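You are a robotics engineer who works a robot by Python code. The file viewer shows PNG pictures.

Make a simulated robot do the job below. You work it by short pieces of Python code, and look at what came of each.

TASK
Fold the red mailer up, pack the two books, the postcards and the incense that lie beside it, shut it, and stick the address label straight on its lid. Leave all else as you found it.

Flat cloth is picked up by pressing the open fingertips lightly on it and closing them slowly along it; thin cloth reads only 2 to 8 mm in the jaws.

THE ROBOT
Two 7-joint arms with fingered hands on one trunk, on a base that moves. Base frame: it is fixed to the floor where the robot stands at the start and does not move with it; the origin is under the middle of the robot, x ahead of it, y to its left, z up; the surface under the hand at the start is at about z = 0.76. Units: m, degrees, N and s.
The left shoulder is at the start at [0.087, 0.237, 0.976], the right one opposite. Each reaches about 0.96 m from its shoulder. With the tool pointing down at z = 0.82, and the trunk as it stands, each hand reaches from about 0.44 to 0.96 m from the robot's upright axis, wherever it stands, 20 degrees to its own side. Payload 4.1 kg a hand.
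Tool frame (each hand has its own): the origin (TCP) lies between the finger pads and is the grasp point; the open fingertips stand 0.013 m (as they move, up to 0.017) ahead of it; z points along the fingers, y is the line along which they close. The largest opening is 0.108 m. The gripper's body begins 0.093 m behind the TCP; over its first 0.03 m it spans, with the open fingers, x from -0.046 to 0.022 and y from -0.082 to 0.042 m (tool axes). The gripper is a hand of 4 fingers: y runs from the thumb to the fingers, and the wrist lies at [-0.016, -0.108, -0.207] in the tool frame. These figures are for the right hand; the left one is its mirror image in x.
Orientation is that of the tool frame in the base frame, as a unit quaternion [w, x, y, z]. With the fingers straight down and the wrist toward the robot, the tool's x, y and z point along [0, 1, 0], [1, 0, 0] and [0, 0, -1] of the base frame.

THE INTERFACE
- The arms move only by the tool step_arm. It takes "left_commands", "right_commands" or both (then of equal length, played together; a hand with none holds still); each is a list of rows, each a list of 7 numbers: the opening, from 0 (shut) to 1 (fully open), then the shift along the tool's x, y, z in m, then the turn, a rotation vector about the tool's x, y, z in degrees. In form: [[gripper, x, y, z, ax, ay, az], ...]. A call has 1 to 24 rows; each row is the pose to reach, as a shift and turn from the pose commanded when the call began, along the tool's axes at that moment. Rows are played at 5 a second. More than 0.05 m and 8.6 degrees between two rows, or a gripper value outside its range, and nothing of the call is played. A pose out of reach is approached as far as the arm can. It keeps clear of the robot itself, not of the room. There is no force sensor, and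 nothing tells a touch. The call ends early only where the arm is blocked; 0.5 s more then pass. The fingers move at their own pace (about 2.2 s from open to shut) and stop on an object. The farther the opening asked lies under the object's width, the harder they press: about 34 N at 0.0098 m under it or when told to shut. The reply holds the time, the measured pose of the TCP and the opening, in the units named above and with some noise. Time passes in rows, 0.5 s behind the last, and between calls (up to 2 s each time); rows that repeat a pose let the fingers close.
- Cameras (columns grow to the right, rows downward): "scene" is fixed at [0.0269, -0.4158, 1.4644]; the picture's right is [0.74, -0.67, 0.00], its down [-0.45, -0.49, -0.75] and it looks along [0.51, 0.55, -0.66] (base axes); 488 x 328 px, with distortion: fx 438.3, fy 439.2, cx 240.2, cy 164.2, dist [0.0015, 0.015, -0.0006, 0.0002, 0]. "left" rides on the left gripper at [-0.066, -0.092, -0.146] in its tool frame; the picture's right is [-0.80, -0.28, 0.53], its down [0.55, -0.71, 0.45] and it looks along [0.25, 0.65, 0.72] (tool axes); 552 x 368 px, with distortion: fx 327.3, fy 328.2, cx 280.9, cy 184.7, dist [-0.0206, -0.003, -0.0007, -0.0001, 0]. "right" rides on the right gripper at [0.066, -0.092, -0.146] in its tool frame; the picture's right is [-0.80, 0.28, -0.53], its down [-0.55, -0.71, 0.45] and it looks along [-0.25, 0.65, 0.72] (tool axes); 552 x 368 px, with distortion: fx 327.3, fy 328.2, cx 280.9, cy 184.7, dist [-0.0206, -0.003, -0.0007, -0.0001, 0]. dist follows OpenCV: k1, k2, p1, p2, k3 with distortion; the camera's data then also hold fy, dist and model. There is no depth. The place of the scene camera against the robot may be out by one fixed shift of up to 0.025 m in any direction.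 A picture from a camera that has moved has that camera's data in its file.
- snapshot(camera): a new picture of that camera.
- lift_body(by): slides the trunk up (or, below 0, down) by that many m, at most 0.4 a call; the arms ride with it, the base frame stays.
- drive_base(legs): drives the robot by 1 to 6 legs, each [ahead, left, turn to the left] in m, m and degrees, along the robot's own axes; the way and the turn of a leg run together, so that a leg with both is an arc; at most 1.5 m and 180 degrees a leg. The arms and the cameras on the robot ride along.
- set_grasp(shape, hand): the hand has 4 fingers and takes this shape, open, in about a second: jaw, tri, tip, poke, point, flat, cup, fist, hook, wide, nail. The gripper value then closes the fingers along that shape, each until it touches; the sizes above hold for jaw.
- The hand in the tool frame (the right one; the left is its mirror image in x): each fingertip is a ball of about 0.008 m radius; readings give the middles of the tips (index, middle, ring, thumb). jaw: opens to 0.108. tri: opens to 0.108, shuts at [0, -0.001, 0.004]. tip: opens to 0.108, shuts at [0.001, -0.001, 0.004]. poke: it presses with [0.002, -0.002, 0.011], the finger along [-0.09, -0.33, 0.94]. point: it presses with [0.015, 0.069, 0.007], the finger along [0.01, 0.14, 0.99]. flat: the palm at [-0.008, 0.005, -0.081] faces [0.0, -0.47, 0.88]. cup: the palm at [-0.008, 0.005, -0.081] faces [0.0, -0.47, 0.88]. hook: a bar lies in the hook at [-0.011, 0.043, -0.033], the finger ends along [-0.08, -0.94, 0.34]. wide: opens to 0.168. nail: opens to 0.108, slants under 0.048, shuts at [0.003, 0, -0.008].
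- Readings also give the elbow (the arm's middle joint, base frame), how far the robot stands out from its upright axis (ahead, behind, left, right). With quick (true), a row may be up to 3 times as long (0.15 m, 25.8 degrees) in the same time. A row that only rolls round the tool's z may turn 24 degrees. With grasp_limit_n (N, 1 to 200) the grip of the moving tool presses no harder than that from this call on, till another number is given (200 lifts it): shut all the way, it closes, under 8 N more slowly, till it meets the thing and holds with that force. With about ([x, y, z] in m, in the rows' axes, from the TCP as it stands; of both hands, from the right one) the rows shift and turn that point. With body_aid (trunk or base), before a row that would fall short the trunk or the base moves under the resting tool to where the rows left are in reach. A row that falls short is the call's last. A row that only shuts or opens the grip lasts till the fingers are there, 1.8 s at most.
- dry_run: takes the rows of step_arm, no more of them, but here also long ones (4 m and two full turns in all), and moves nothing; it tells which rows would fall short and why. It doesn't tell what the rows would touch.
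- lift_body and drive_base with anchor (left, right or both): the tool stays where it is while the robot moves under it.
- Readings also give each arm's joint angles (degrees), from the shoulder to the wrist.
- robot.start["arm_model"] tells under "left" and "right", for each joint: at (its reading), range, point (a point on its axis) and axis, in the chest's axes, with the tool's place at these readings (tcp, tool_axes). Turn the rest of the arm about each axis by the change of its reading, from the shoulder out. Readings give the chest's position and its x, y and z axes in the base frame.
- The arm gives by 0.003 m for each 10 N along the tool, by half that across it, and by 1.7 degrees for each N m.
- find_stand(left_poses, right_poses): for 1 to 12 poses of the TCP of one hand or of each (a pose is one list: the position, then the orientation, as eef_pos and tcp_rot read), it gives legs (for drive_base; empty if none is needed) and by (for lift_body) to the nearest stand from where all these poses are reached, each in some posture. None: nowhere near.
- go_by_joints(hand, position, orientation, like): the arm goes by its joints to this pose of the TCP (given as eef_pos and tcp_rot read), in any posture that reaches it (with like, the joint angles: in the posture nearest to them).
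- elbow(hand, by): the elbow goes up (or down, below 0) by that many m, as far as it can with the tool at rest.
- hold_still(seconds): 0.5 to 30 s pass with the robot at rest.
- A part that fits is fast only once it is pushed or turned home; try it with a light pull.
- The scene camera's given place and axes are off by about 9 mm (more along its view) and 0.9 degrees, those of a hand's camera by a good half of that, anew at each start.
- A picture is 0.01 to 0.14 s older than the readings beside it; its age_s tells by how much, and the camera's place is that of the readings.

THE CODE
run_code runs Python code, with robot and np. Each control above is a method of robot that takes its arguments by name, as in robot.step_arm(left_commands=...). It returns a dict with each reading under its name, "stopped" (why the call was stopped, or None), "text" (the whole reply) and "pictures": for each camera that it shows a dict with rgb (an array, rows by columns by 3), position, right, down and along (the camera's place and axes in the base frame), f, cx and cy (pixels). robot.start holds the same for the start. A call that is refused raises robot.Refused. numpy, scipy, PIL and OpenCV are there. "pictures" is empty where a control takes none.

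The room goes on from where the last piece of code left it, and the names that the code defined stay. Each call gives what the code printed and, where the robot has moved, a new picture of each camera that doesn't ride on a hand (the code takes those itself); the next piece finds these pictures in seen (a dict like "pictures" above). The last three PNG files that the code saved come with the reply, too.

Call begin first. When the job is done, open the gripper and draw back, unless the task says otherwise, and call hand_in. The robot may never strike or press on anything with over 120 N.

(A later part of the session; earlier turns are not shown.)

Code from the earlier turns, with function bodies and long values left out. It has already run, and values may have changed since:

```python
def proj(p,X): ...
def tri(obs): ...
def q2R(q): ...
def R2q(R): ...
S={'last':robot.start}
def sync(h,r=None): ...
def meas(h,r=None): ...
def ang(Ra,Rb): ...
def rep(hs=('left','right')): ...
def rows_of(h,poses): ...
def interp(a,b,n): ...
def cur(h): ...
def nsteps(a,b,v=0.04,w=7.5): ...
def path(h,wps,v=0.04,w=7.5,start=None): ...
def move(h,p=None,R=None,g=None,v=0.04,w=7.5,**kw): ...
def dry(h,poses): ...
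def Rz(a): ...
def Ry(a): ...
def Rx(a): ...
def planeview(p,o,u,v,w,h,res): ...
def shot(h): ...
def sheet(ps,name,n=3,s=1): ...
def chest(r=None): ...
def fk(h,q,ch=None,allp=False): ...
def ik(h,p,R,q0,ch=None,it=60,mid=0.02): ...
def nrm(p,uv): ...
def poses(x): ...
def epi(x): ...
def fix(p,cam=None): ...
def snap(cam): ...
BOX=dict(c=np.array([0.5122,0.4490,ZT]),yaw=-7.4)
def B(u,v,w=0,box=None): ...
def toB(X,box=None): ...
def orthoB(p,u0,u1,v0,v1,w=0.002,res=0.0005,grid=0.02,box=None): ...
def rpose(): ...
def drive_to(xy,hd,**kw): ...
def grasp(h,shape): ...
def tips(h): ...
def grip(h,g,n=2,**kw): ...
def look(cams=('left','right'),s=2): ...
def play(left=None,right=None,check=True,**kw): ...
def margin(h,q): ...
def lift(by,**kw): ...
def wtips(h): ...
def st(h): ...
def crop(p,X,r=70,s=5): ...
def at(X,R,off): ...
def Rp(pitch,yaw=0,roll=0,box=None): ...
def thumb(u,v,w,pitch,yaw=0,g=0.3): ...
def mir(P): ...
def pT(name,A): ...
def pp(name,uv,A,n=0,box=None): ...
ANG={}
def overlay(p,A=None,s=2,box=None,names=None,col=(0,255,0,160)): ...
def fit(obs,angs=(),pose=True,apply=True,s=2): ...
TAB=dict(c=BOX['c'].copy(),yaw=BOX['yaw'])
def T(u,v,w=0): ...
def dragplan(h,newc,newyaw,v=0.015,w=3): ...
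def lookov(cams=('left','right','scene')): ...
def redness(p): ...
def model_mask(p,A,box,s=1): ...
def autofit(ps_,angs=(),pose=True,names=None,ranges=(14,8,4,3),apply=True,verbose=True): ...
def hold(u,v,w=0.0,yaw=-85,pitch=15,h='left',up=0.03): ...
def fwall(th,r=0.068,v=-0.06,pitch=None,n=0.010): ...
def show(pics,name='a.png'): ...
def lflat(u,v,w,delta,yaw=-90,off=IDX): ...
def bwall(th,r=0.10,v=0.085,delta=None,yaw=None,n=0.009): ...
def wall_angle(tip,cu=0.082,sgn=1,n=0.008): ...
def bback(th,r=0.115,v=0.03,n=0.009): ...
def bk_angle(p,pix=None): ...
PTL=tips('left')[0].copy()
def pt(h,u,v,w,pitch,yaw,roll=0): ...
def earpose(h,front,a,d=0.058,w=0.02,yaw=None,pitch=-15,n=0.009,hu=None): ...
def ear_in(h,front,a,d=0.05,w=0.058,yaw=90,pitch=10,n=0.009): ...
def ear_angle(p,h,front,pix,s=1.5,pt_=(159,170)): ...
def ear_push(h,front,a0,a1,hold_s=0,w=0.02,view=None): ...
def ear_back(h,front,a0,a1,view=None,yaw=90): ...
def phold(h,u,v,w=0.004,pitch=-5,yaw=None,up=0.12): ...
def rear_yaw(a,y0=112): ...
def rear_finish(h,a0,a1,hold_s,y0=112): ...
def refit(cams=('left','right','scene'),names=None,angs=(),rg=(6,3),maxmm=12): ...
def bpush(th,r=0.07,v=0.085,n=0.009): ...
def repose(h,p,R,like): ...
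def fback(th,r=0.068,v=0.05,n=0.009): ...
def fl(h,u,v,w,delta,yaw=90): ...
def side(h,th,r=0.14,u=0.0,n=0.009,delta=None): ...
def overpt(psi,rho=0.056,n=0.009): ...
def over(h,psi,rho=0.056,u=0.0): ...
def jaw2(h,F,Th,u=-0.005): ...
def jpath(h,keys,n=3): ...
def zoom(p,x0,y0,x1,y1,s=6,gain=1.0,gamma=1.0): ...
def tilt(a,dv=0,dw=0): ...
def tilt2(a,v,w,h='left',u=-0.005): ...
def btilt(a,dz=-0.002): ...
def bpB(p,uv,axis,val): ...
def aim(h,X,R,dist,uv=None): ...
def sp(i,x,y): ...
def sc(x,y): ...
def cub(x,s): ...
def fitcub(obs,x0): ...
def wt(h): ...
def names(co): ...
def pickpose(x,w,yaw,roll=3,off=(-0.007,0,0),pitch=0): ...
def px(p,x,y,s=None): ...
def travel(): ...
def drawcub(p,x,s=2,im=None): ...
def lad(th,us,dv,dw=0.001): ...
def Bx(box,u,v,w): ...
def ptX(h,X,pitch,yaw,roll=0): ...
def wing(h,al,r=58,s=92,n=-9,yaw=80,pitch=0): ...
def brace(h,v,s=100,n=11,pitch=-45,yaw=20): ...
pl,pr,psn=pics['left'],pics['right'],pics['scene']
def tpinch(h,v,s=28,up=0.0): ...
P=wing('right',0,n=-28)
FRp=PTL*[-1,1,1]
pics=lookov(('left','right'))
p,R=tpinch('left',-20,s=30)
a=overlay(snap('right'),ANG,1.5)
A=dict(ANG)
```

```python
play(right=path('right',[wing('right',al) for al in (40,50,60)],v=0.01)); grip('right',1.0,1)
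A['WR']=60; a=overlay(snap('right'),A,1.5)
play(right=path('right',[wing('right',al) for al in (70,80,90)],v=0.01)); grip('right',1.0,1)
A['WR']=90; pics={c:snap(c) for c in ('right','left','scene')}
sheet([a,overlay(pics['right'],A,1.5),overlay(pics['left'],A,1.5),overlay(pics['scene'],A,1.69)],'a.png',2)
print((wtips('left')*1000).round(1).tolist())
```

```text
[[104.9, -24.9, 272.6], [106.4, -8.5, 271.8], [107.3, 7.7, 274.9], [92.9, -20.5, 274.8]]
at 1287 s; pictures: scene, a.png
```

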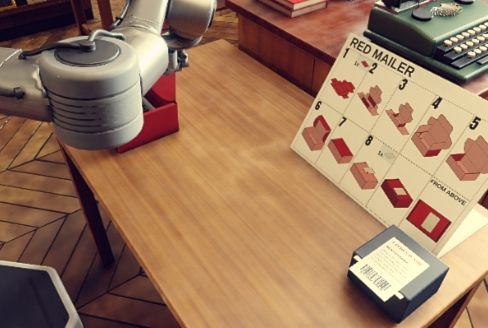

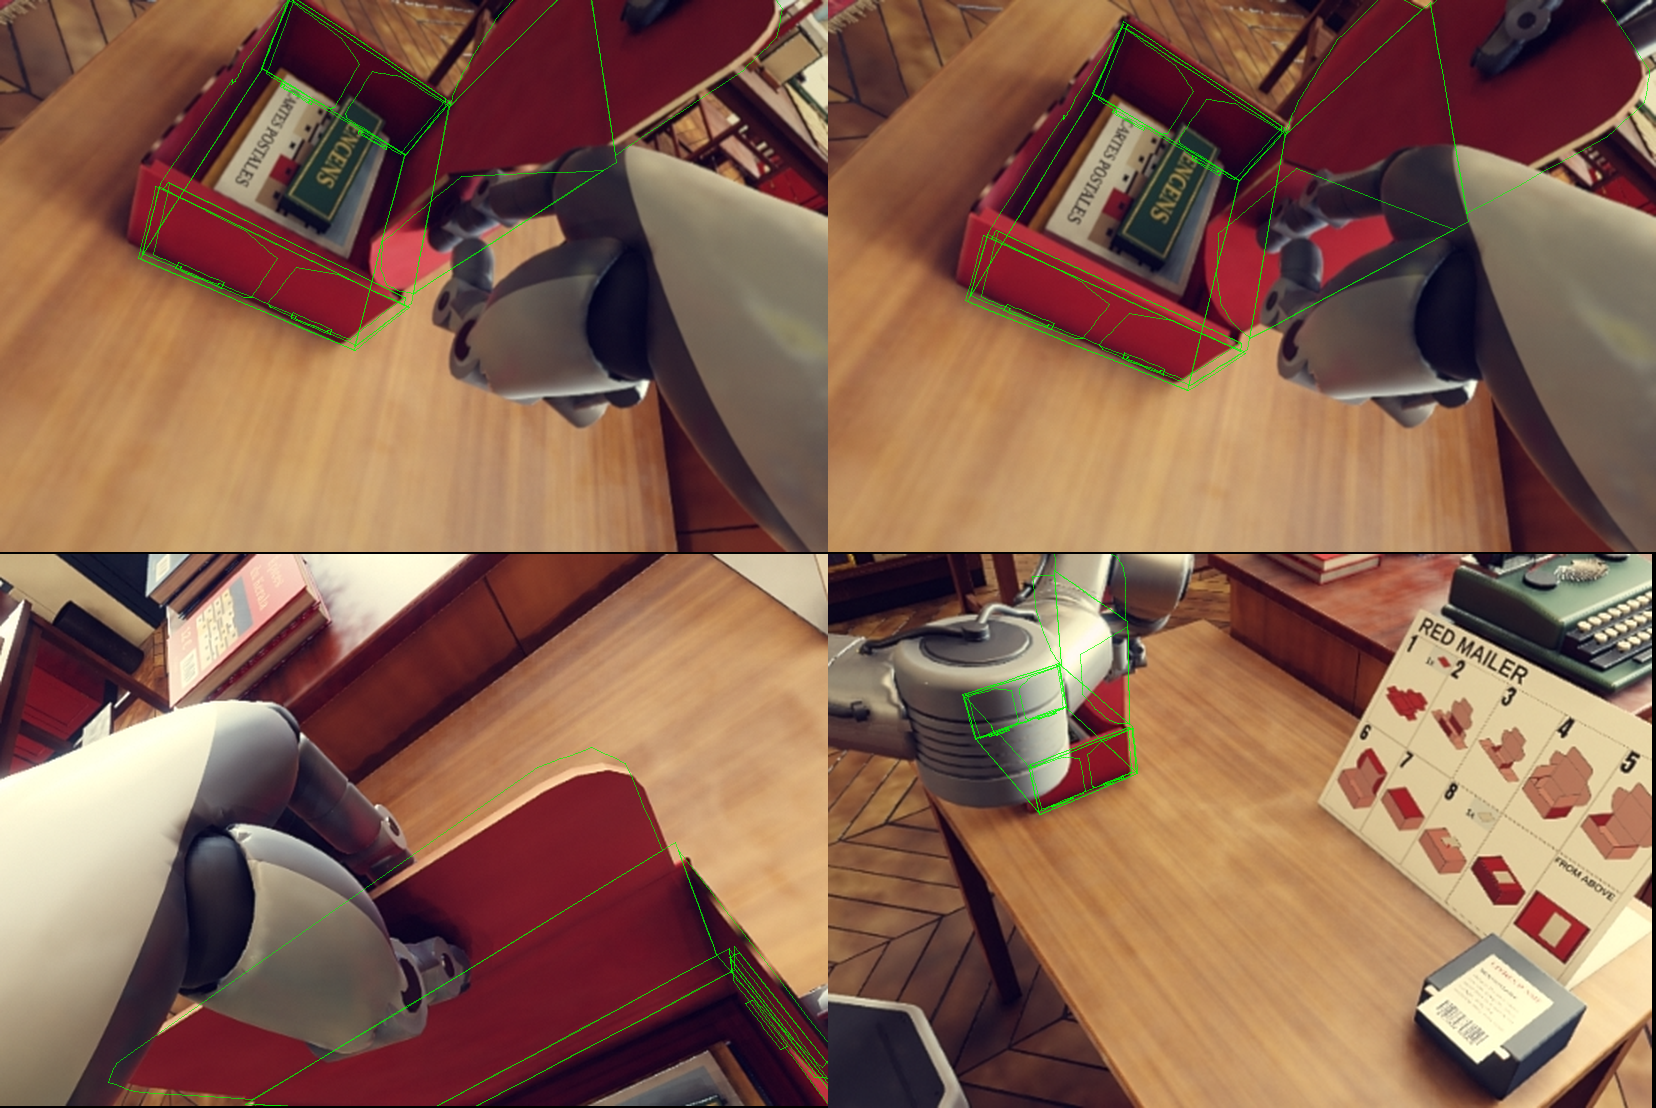

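```python
pr=pics['right']
fit([(pr,'SR',(-83,-121),(128,281),1.5),(pr,'SR',(83,-121),(355,385),1.5),(pr,'SR',(-83,-204),(142,212),1.5),(pr,'SL',(-83,204),(297,18),1.5),(pr,'SL',(83,204),(457,126),1.5)])
play(right=path('right',[wing('right',al) for al in (92,100,107,114)],v=0.01))
S['last']=robot.hold_still(seconds=5.5)
A=dict(ANG); A['WR']=114
a=overlay(snap('left'),A,1.5); b=overlay(snap('right'),A,1.5)
play(right=path('right',[wing('right',al) for al in (100,85,70,55)],v=0.015))
S['last']=robot.hold_still(seconds=1.5)
ANG['WR']=85
pics={c:snap(c) for c in ('left','right')}
sheet([a,b]+[overlay(p,ANG,1.5) for p in pics.values()],'a.png',2)
```

```text
box [0.4712 0.4881 0.76  ] yaw -8.83 {} res [0.8 4.8 0.8 1.4 0.5]
at 1298 s; pictures: scene, a.png
```

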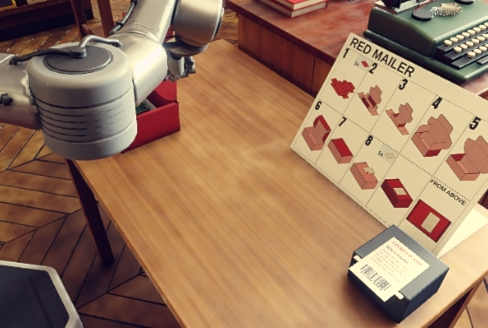

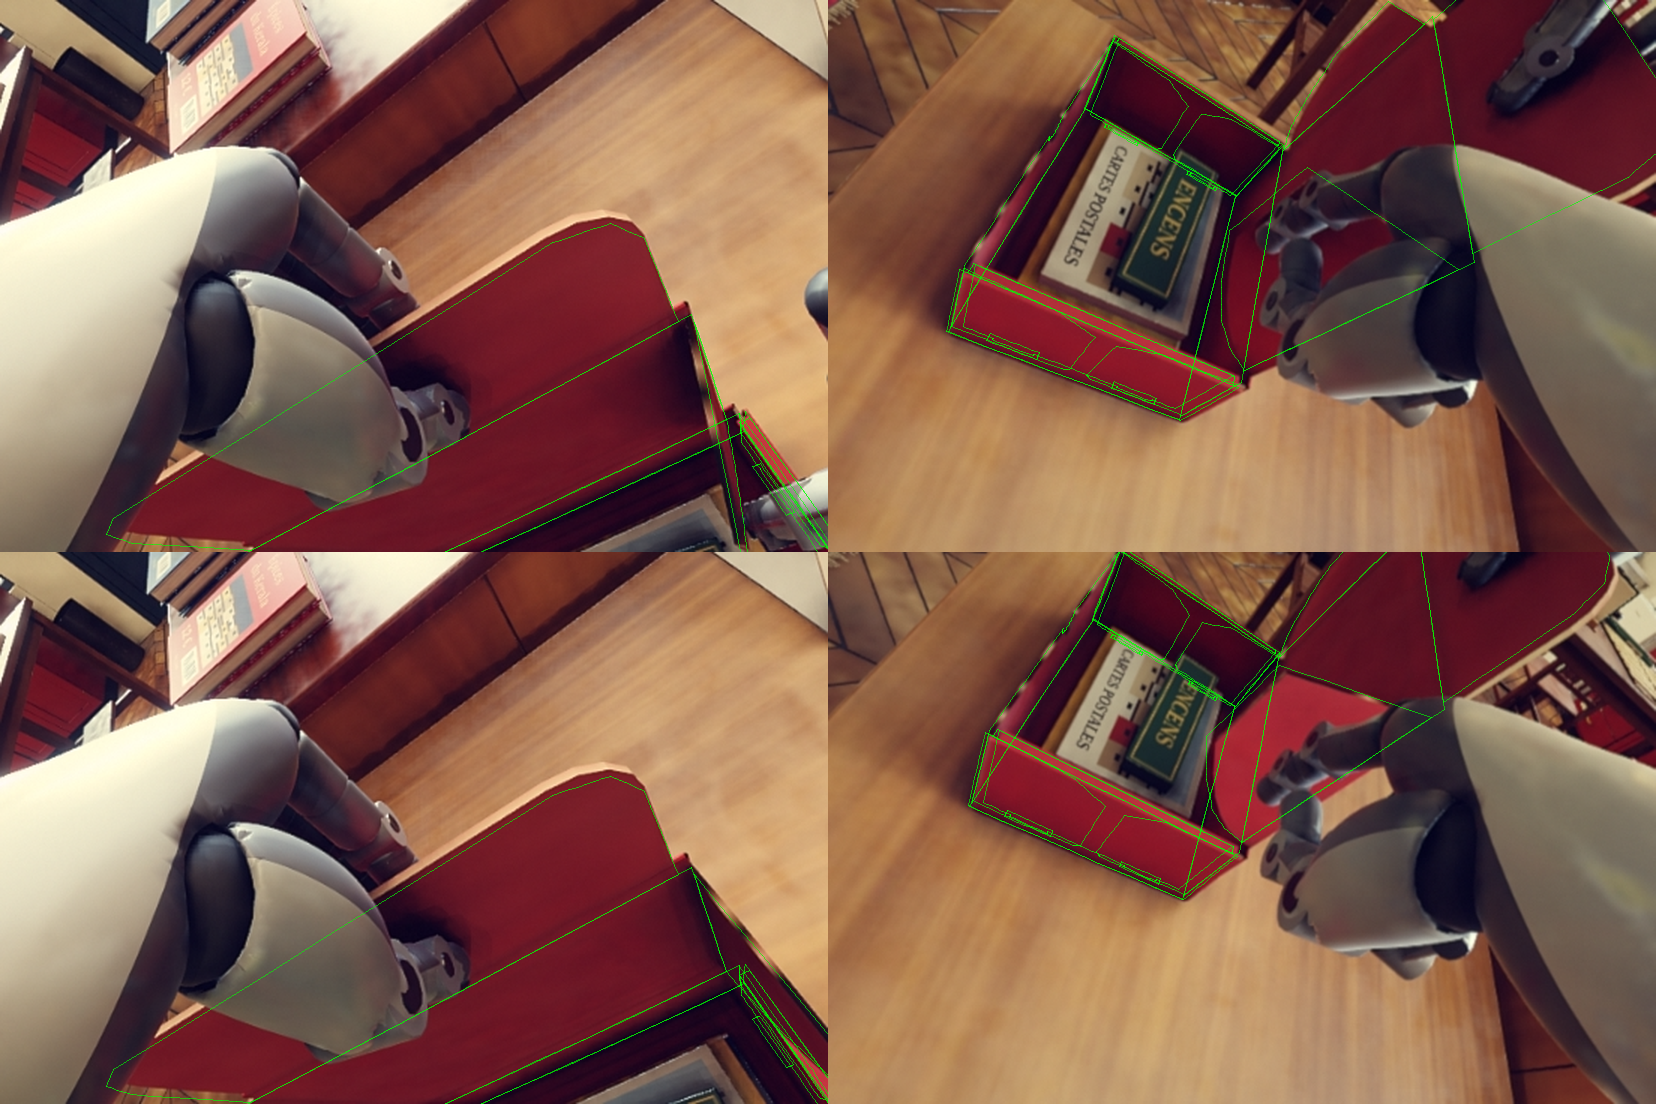

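```python
grip('left',0.45,3)
c0=cur('left'); move('left',c0[0]-0.085*c0[1][:,2],v=0.02)
P=wing('left',0,n=-28); c1=cur('right')
play(left=path('left',[(B(0.06,0.20,0.36),Rp(0,-50)),(at(B(0.10,0.26,0.26),P[1],PTL),P[1])],v=0.03),
     right=path('right',[(c1[0]+B(-0.02,-0.04,0.02)-B(0,0,0),None),(B(0.02,-0.20,0.36),Rp(0,40))],v=0.03))
grasp('left','point'); grasp('right','jaw')
p,R=tpinch('right',20,up=0.085)
play(right=path('right',[(p+B(-0.05,-0.05,0.01)-B(0,0,0),R,0.45),(p,R,0.45)],v=0.03),
     left=path('left',[(at(B(0.125,0.26,0.22),P[1],PTL),P[1],1.0),wing('left',0,r=100,n=-28),P],v=0.03))
grip('right',0.45,2)
pics=lookov(('left','right','scene'))
```

```text
at 1311 s; pictures: scene, left.png, right.png, scene.png
```

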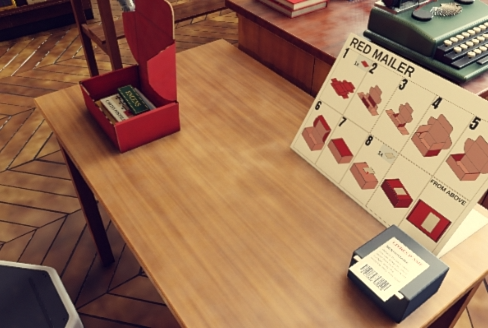

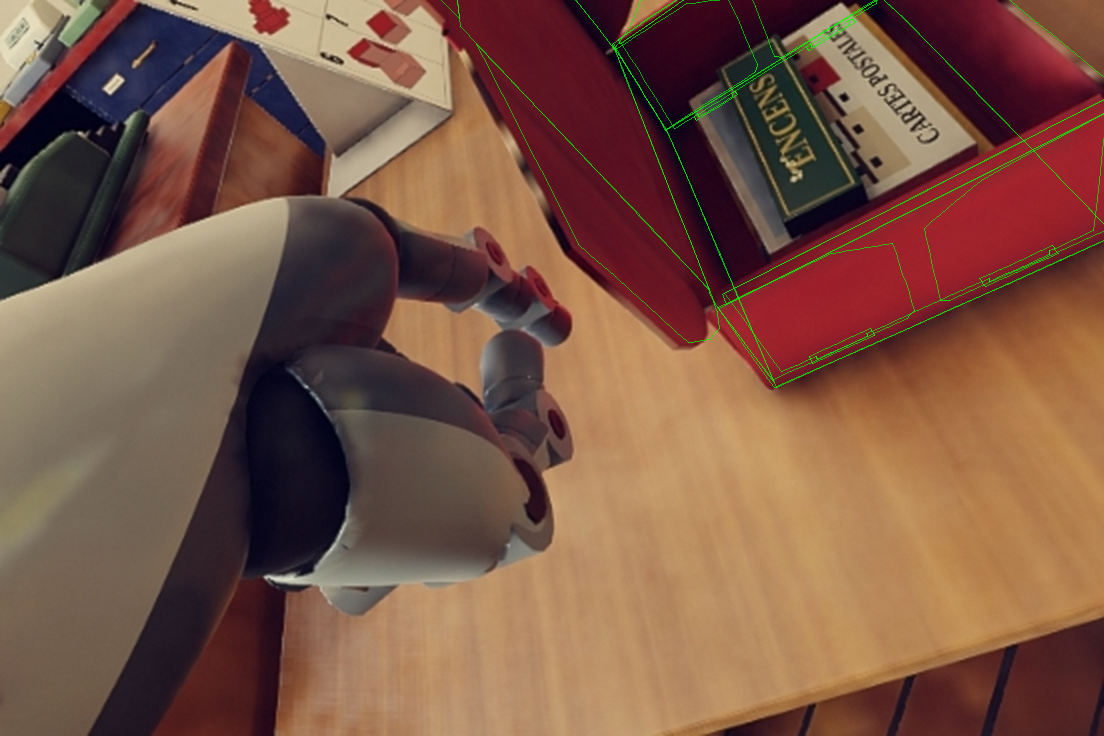

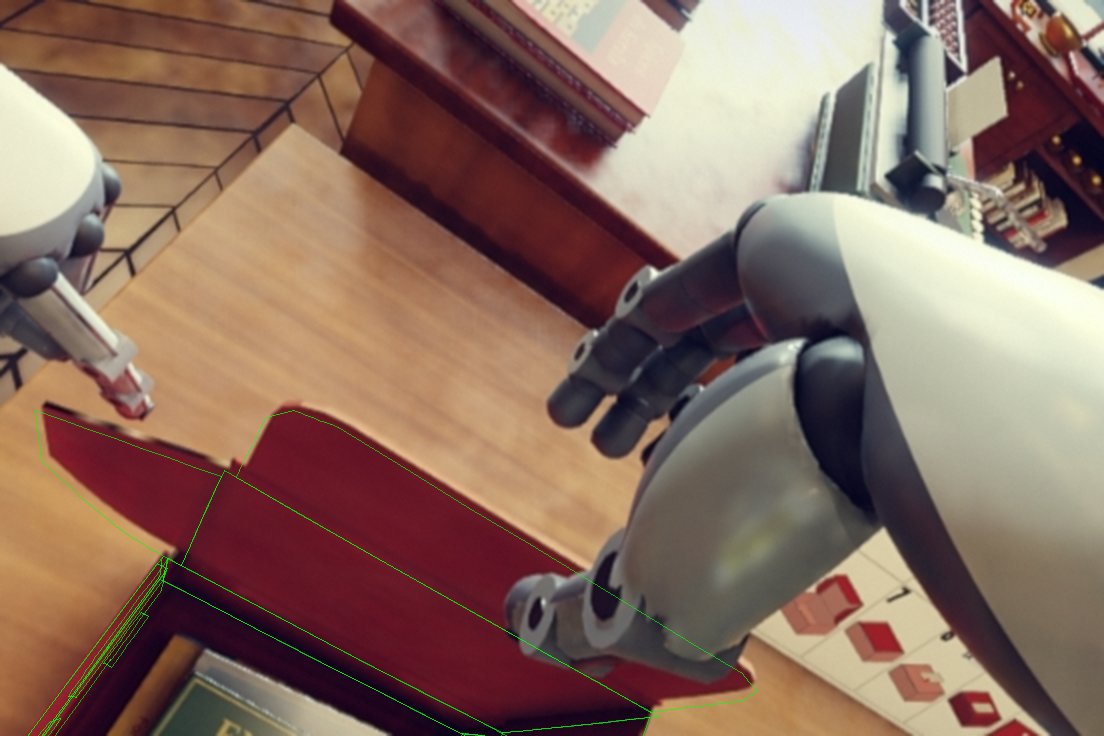

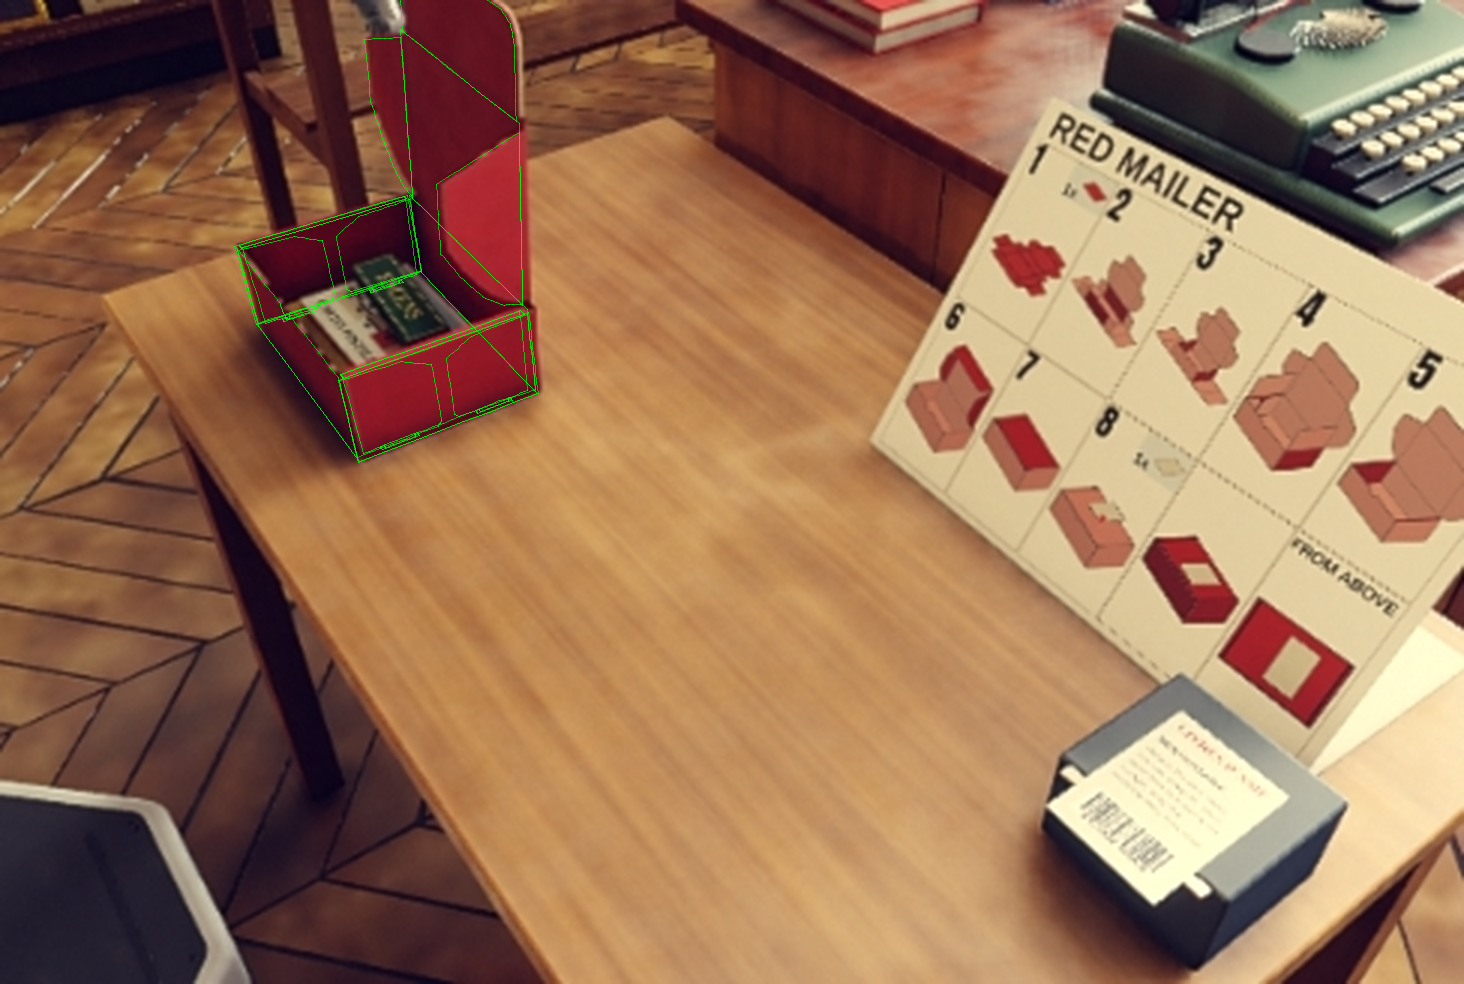

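```python
ANG.update(Bk=85.5,lid=-0.5,WL=0)
p,R=tpinch('right',20,s=30)
move('right',p,R,v=0.02); grip('right',0.2,3); grip('right',0.1,3); grip('right',0.0,3,grasp_limit_n=30)
print(S['last']['right_grip_width'],(wtips('right')*1000).round(1).tolist())
play(left=path('left',[wing('left',al) for al in (0,10,20,30,40)],v=0.01)); grip('left',1.0,1)
A=dict(ANG); A['WL']=40; a=overlay(snap('left'),A,1.5)
play(left=path('left',[wing('left',al) for al in (50,60,70,80,90)],v=0.01)); grip('left',1.0,1)
A['WL']=90; pics={c:snap(c) for c in ('right','left','scene')}
sheet([a,overlay(pics['left'],A,1.5),overlay(pics['right'],A,1.5),overlay(pics['scene'],A,1.69)],'a.png',2)
```

```text
0.0001 [[110.3, 29.4, 272.8], [110.8, 11.2, 270.8], [111.6, -7.7, 275.9], [97.9, 21.7, 274.4]]
at 1323 s; pictures: scene, a.png
```

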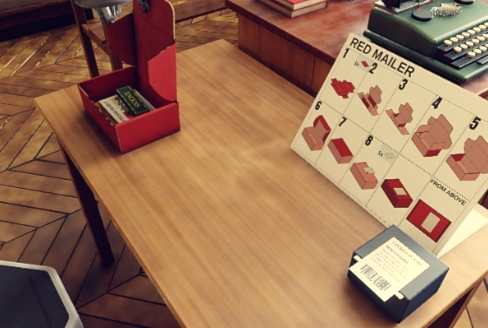

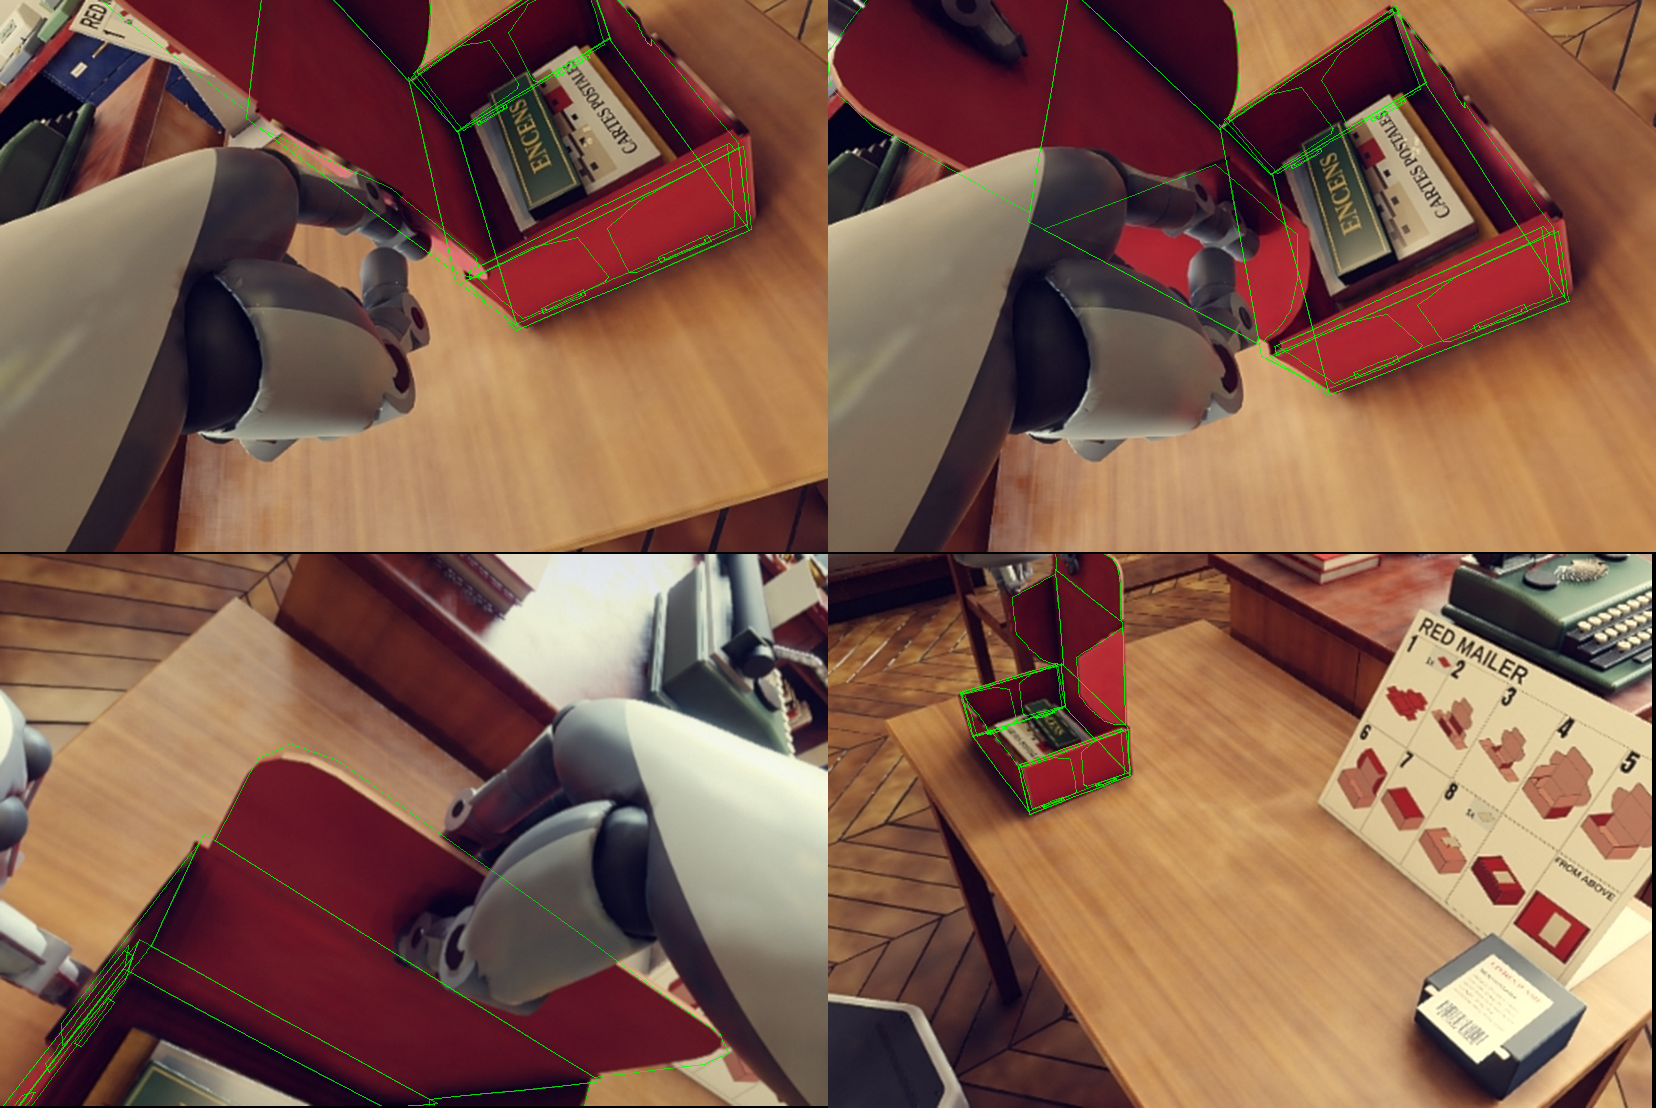

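```python
play(left=path('left',[wing('left',al) for al in (100,108,117)],v=0.01))
S['last']=robot.hold_still(seconds=5.5)
play(left=path('left',[wing('left',al) for al in (100,85,70,55)],v=0.015))
grip('right',0.45,3)
c0=cur('right'); c1=cur('left')
play(right=path('right',[(c0[0]-0.085*c0[1][:,2],None)],v=0.02),left=path('left',[(c1[0]+B(-0.02,0.04,0.02)-B(0,0,0),None)],v=0.02))
c0=cur('right'); move('right',B(-0.02,-0.13,0.36),Rp(15,20))
ANG['WL']=85
pics=lookov(('left','right','scene'))
```

```text
at 1338 s; pictures: scene, left.png, right.png, scene.png
```

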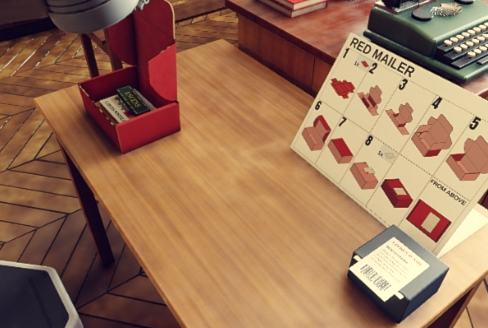

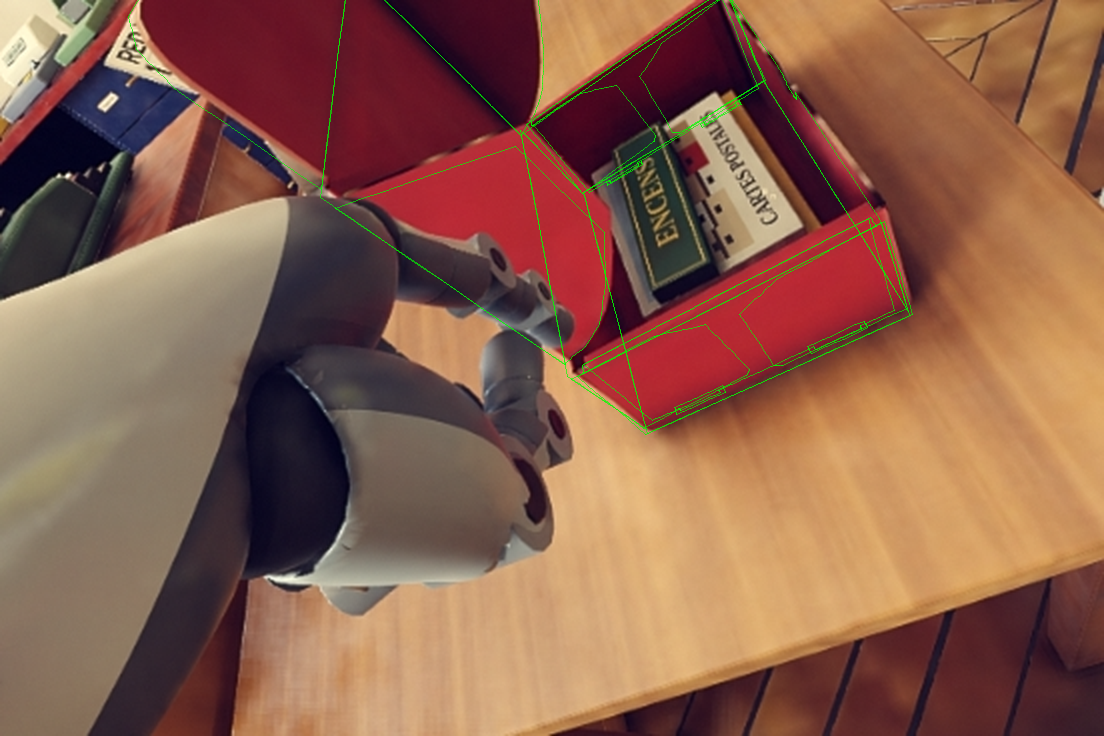

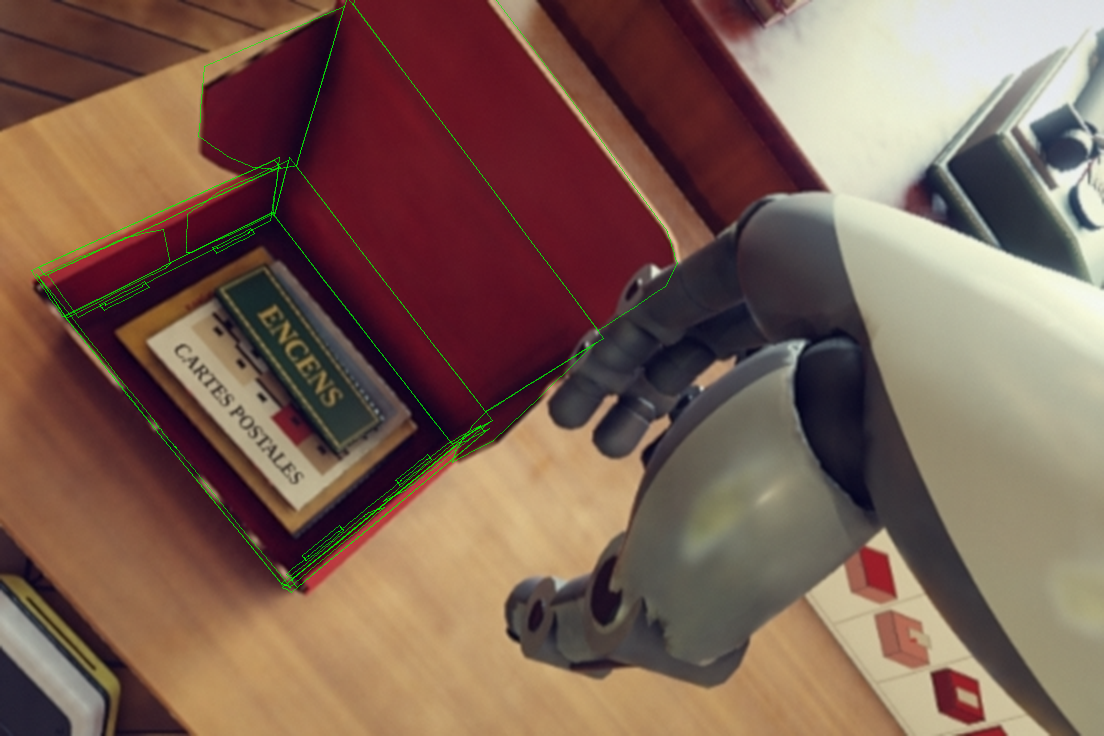

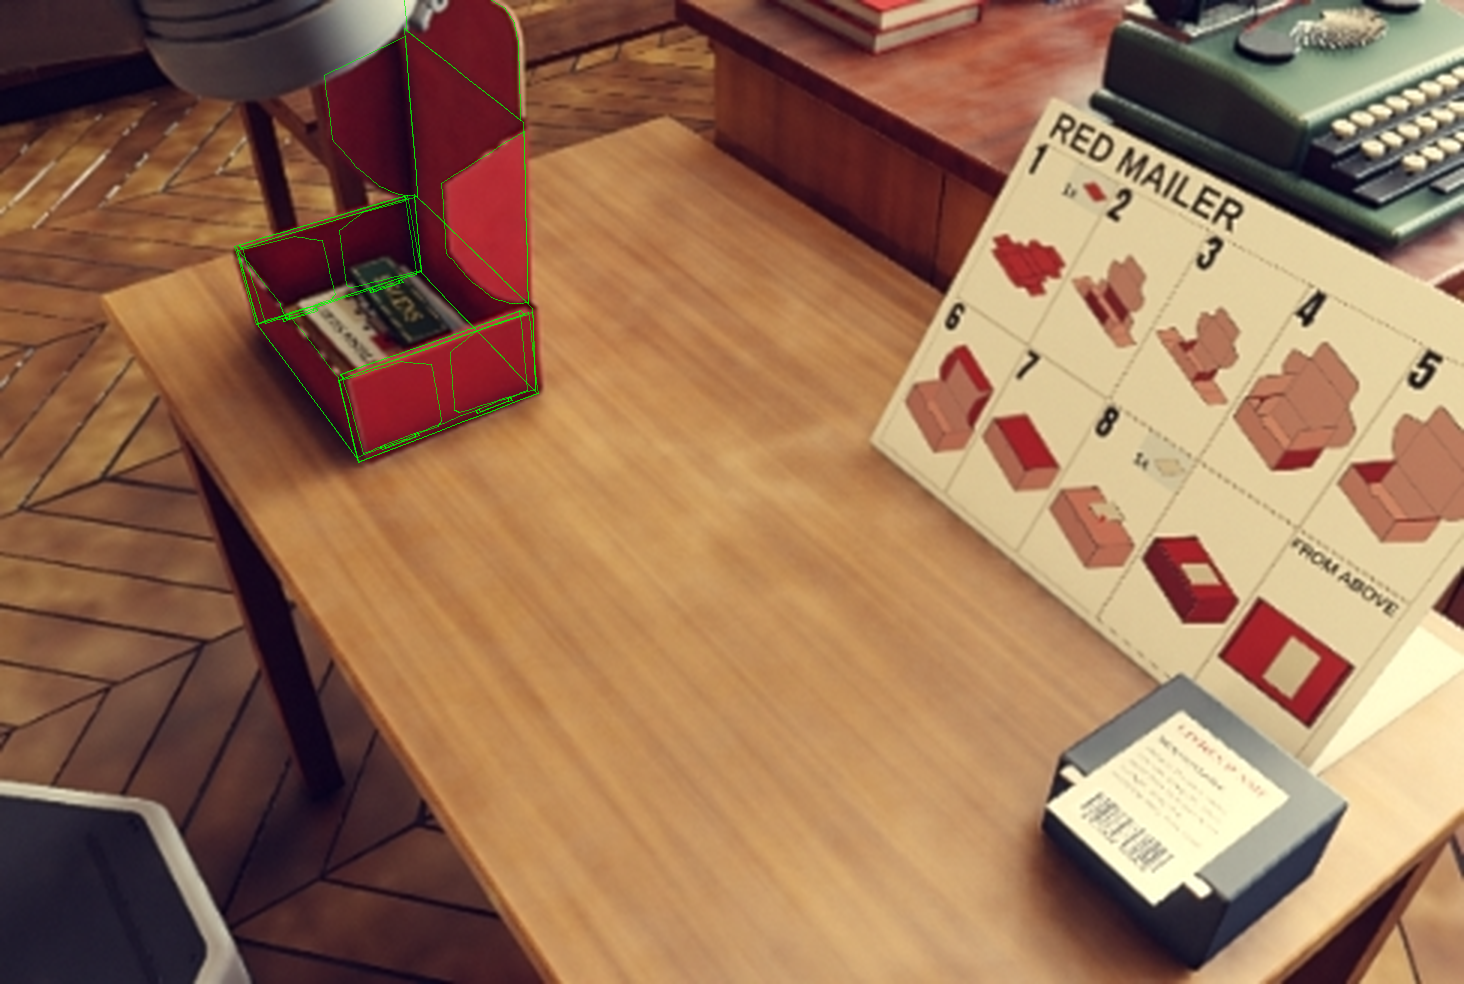

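```python
pl,pr,psn=pics['left'],pics['right'],pics['scene']
fit([(pr,'SL',(-83,204),(34,283)),(pr,'SR',(-83,-204),(289,590)),(pr,'SR',(-83,-121),(303,592)),(psn,'SR',(83,-121),(541,393)),(psn,'SR',(-83,-121),(366,461)),(psn,'SR',(-83,-204),(347,380)),(psn,'SL',(-83,204),(236,249)),
     (pl,'SL',(-83,121),(913,302)),(pl,'SL',(83,121),(650,426)),(pl,'SL',(-83,204),(889,207))])
fit([(pr,'WL',(292,183),(203,84)),(pr,'WL',(234,183),(200,152)),(pl,'WL',(292,183),(522,127)),(pl,'WL',(234,183),(612,212)),(pr,'WR',(292,-183),(497,443)),(psn,'WR',(292,-183),(445,184)),(psn,'WL',(292,183),(326,76)),(pl,'WL',(317,110),(338,194)),(psn,'WR',(317,-110),(524,130))],angs=('Bk','WL','WR'),pose=False)
def tuck(al,r=58,v=-45,n=-9,pitch=-15,yaw=90,h='right'):
    A=dict(ANG); A['T']=al
    return ptX(h,pp('T',(324+r,v),A,n=n),pitch,yaw)
for al in (0,45,90,110): print(al,(toB(tuck(al)[0]+tuck(al)[1]@FRp)*1000).round(1))
for h,P in [('left',brace('left',10,s=70,pitch=-52,yaw=0)),('right',tuck(0)),('right',tuck(110))]:
    q,e1,e2,pts=ik(h,P[0],P[1],S['last'][h+'_joint angles']); print(h,q.round(),round(e1,4),round(e2,1),(toB(pts[[3,5]])*1000).round().tolist())
P=brace('left',10,s=70,pitch=-52,yaw=0)
for n,o in [('knuckle',[-0.01,0.055,-0.085]),('cam',[-0.066,-0.092,-0.146]),('thumbbase',[-0.01,-0.056,-0.07]),('wrist',[0.016,-0.108,-0.207]),('side',[0.051,0,-0.07])]: print(n,(toB(P[0]+P[1]@np.array(o))*1000).round())
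```

```text
box [0.4706 0.4838 0.76  ] yaw -7.08 {} res [0.6 8.3 4.9 0.6 1.4 0.9 1.1 0.2 1.8 1.5]
box [0.4706 0.4838 0.76  ] yaw -7.08 {'Bk': 86.0, 'WL': 88.6, 'WR': 86.1} res [0.6 0.1 1.9 1.5 0.6 0.2 2.  4.2 0.9]
0 [113.9 -45.  299.9]
45 [ 69.6 -45.  292.8]
90 [ 43.2 -45.  256.3]
110 [ 42.1 -45.  236. ]
left [  8.   6. -39.  95. -72. -42.  79.] 0.0 0.0 [[-440.0, 246.0, 75.0], [-188.0, 41.0, 146.0]]
right [ 67.  44. -41.  78. 111. -73. -48.] 0.0 0.0 [[-156.0, -422.0, 394.0], [145.0, -267.0, 455.0]]
right [ 58.  51. -46.  97. 110. -61. -43.] 0.0 0.0 [[-199.0, -476.0, 365.0], [73.0, -267.0, 391.0]]
knuckle [  8.  15. 199.]
cam [-130.  -41.  121.]
thumbbase [-48.  15. 102.]
wrist [-188.   41.  146.]
side [-14.  76. 147.]
at 1338 s; pictures: none, as the robot has not moved
```

```python
grasp('right','point')
P=tuck(0,v=-30,n=-30)
play(left=path('left',[ptX('left',B(-0.03,0.15,0.24),-10,-60),ptX('left',B(-0.03,0.05,0.24),-40,-15),brace('left',5,s=125,n=70,pitch=-55,yaw=0),brace('left',5,s=125,n=25,pitch=-55,yaw=0)],v=0.03),
     right=path('right',[ptX('right',B(0.04,-0.17,0.37),0,50),ptX('right',B(0.135,-0.15,0.36),-15,90),P],v=0.03))
S['last']=robot.hold_still(seconds=0.5)
print((wtips('left')*1000).round(1).tolist(),(wtips('right')*1000).round(1).tolist(),(toB(S['last']['left_elbow'])*1000).round())
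pics=lookov(('left','right','scene'))
```

```text
[[73.4, 5.3, 213.5], [-19.5, 32.1, 185.4], [-26.4, 46.6, 187.2], [30.0, 9.6, 202.1]] [[135.9, -27.8, 298.5], [160.9, -116.7, 338.3], [177.5, -121.0, 342.3], [138.9, -68.0, 317.1]] [-336.  340.  126.]
at 1345 s; pictures: scene, left.png, right.png, scene.png
```

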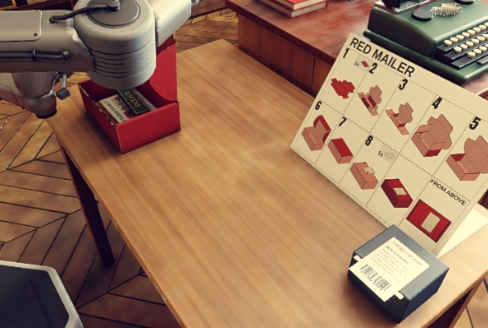

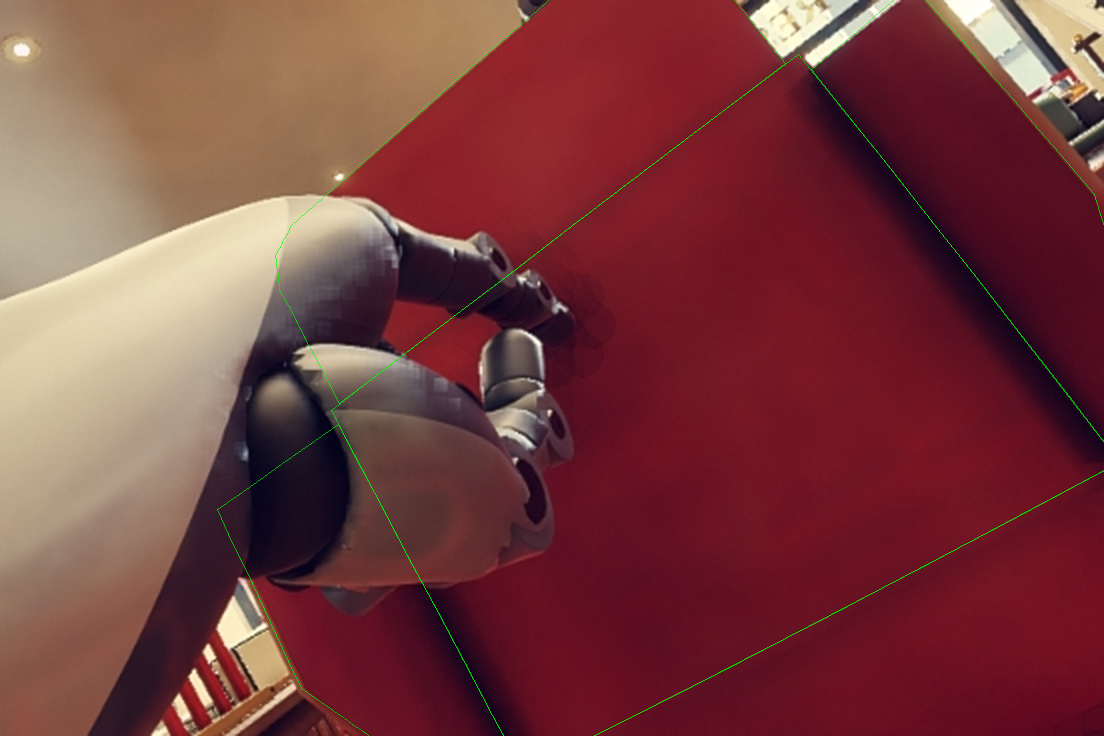

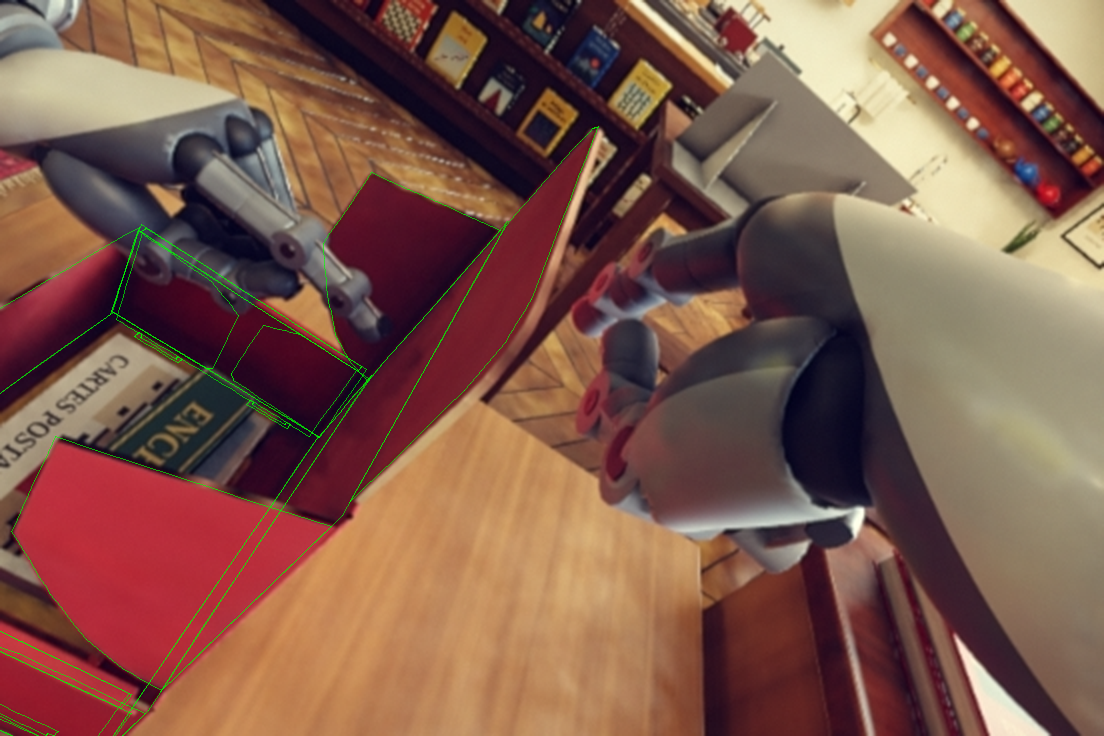

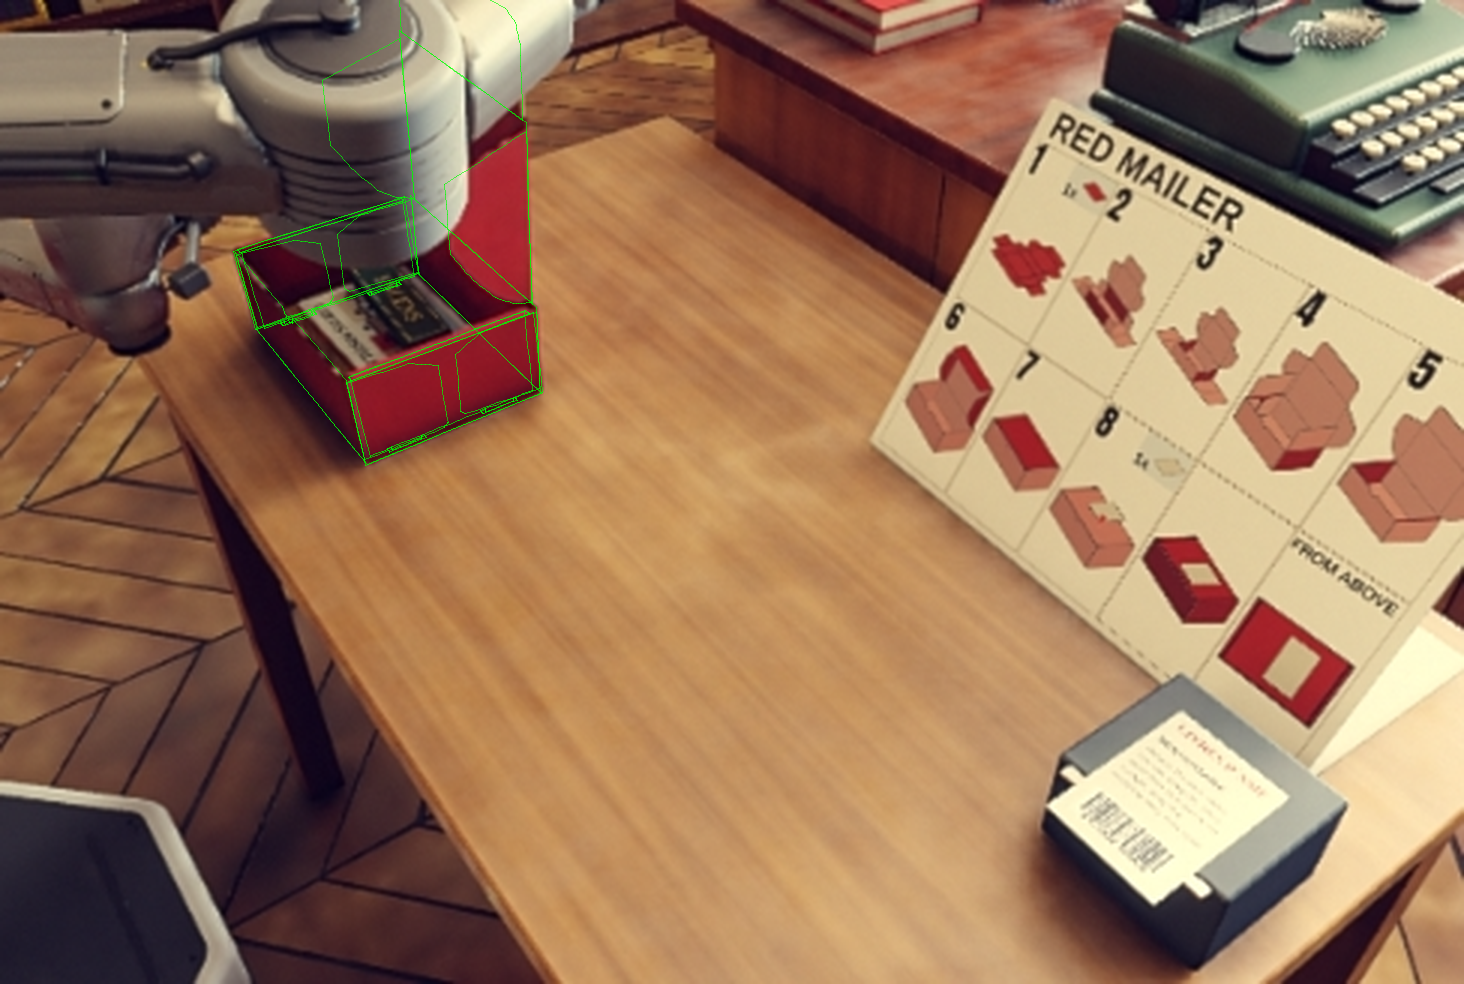

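```python
psn=pics['scene']; c0=cur('left'); wr=c0[0]+c0[1]@np.array([0.016,-0.108,-0.207]); print('wrist',(toB(wr)*1000).round(),proj(psn,wr)*3)
print('housing end',(bpB(psn,px(psn,140,345)[1],1,toB(wr).ravel()[1])*1000).round())
play(left=path('left',[brace('left',0,s=125,n=12,pitch=-55,yaw=0)],v=0.008))
play(right=path('right',[tuck(al,v=-25) for al in (0,10,20,30)],v=0.01)); grip('right',1.0,1)
A=dict(ANG); A['T']=30; a=overlay(snap('right'),A,1.5)
play(right=path('right',[tuck(al,v=-25) for al in (40,50,60)],v=0.01)); grip('right',1.0,1)
A['T']=60; pics={c:snap(c) for c in ('right','left','scene')}
sheet([a,overlay(pics['right'],A,1.5),overlay(pics['left'],A,1.5),overlay(pics['scene'],A,1.69)],'a.png',2)
```

```text
wrist [-197.   36.  188.] [[ 92.4634 224.1081]]
housing end [-194.   36.   77.]
at 1350 s; pictures: scene, a.png
```

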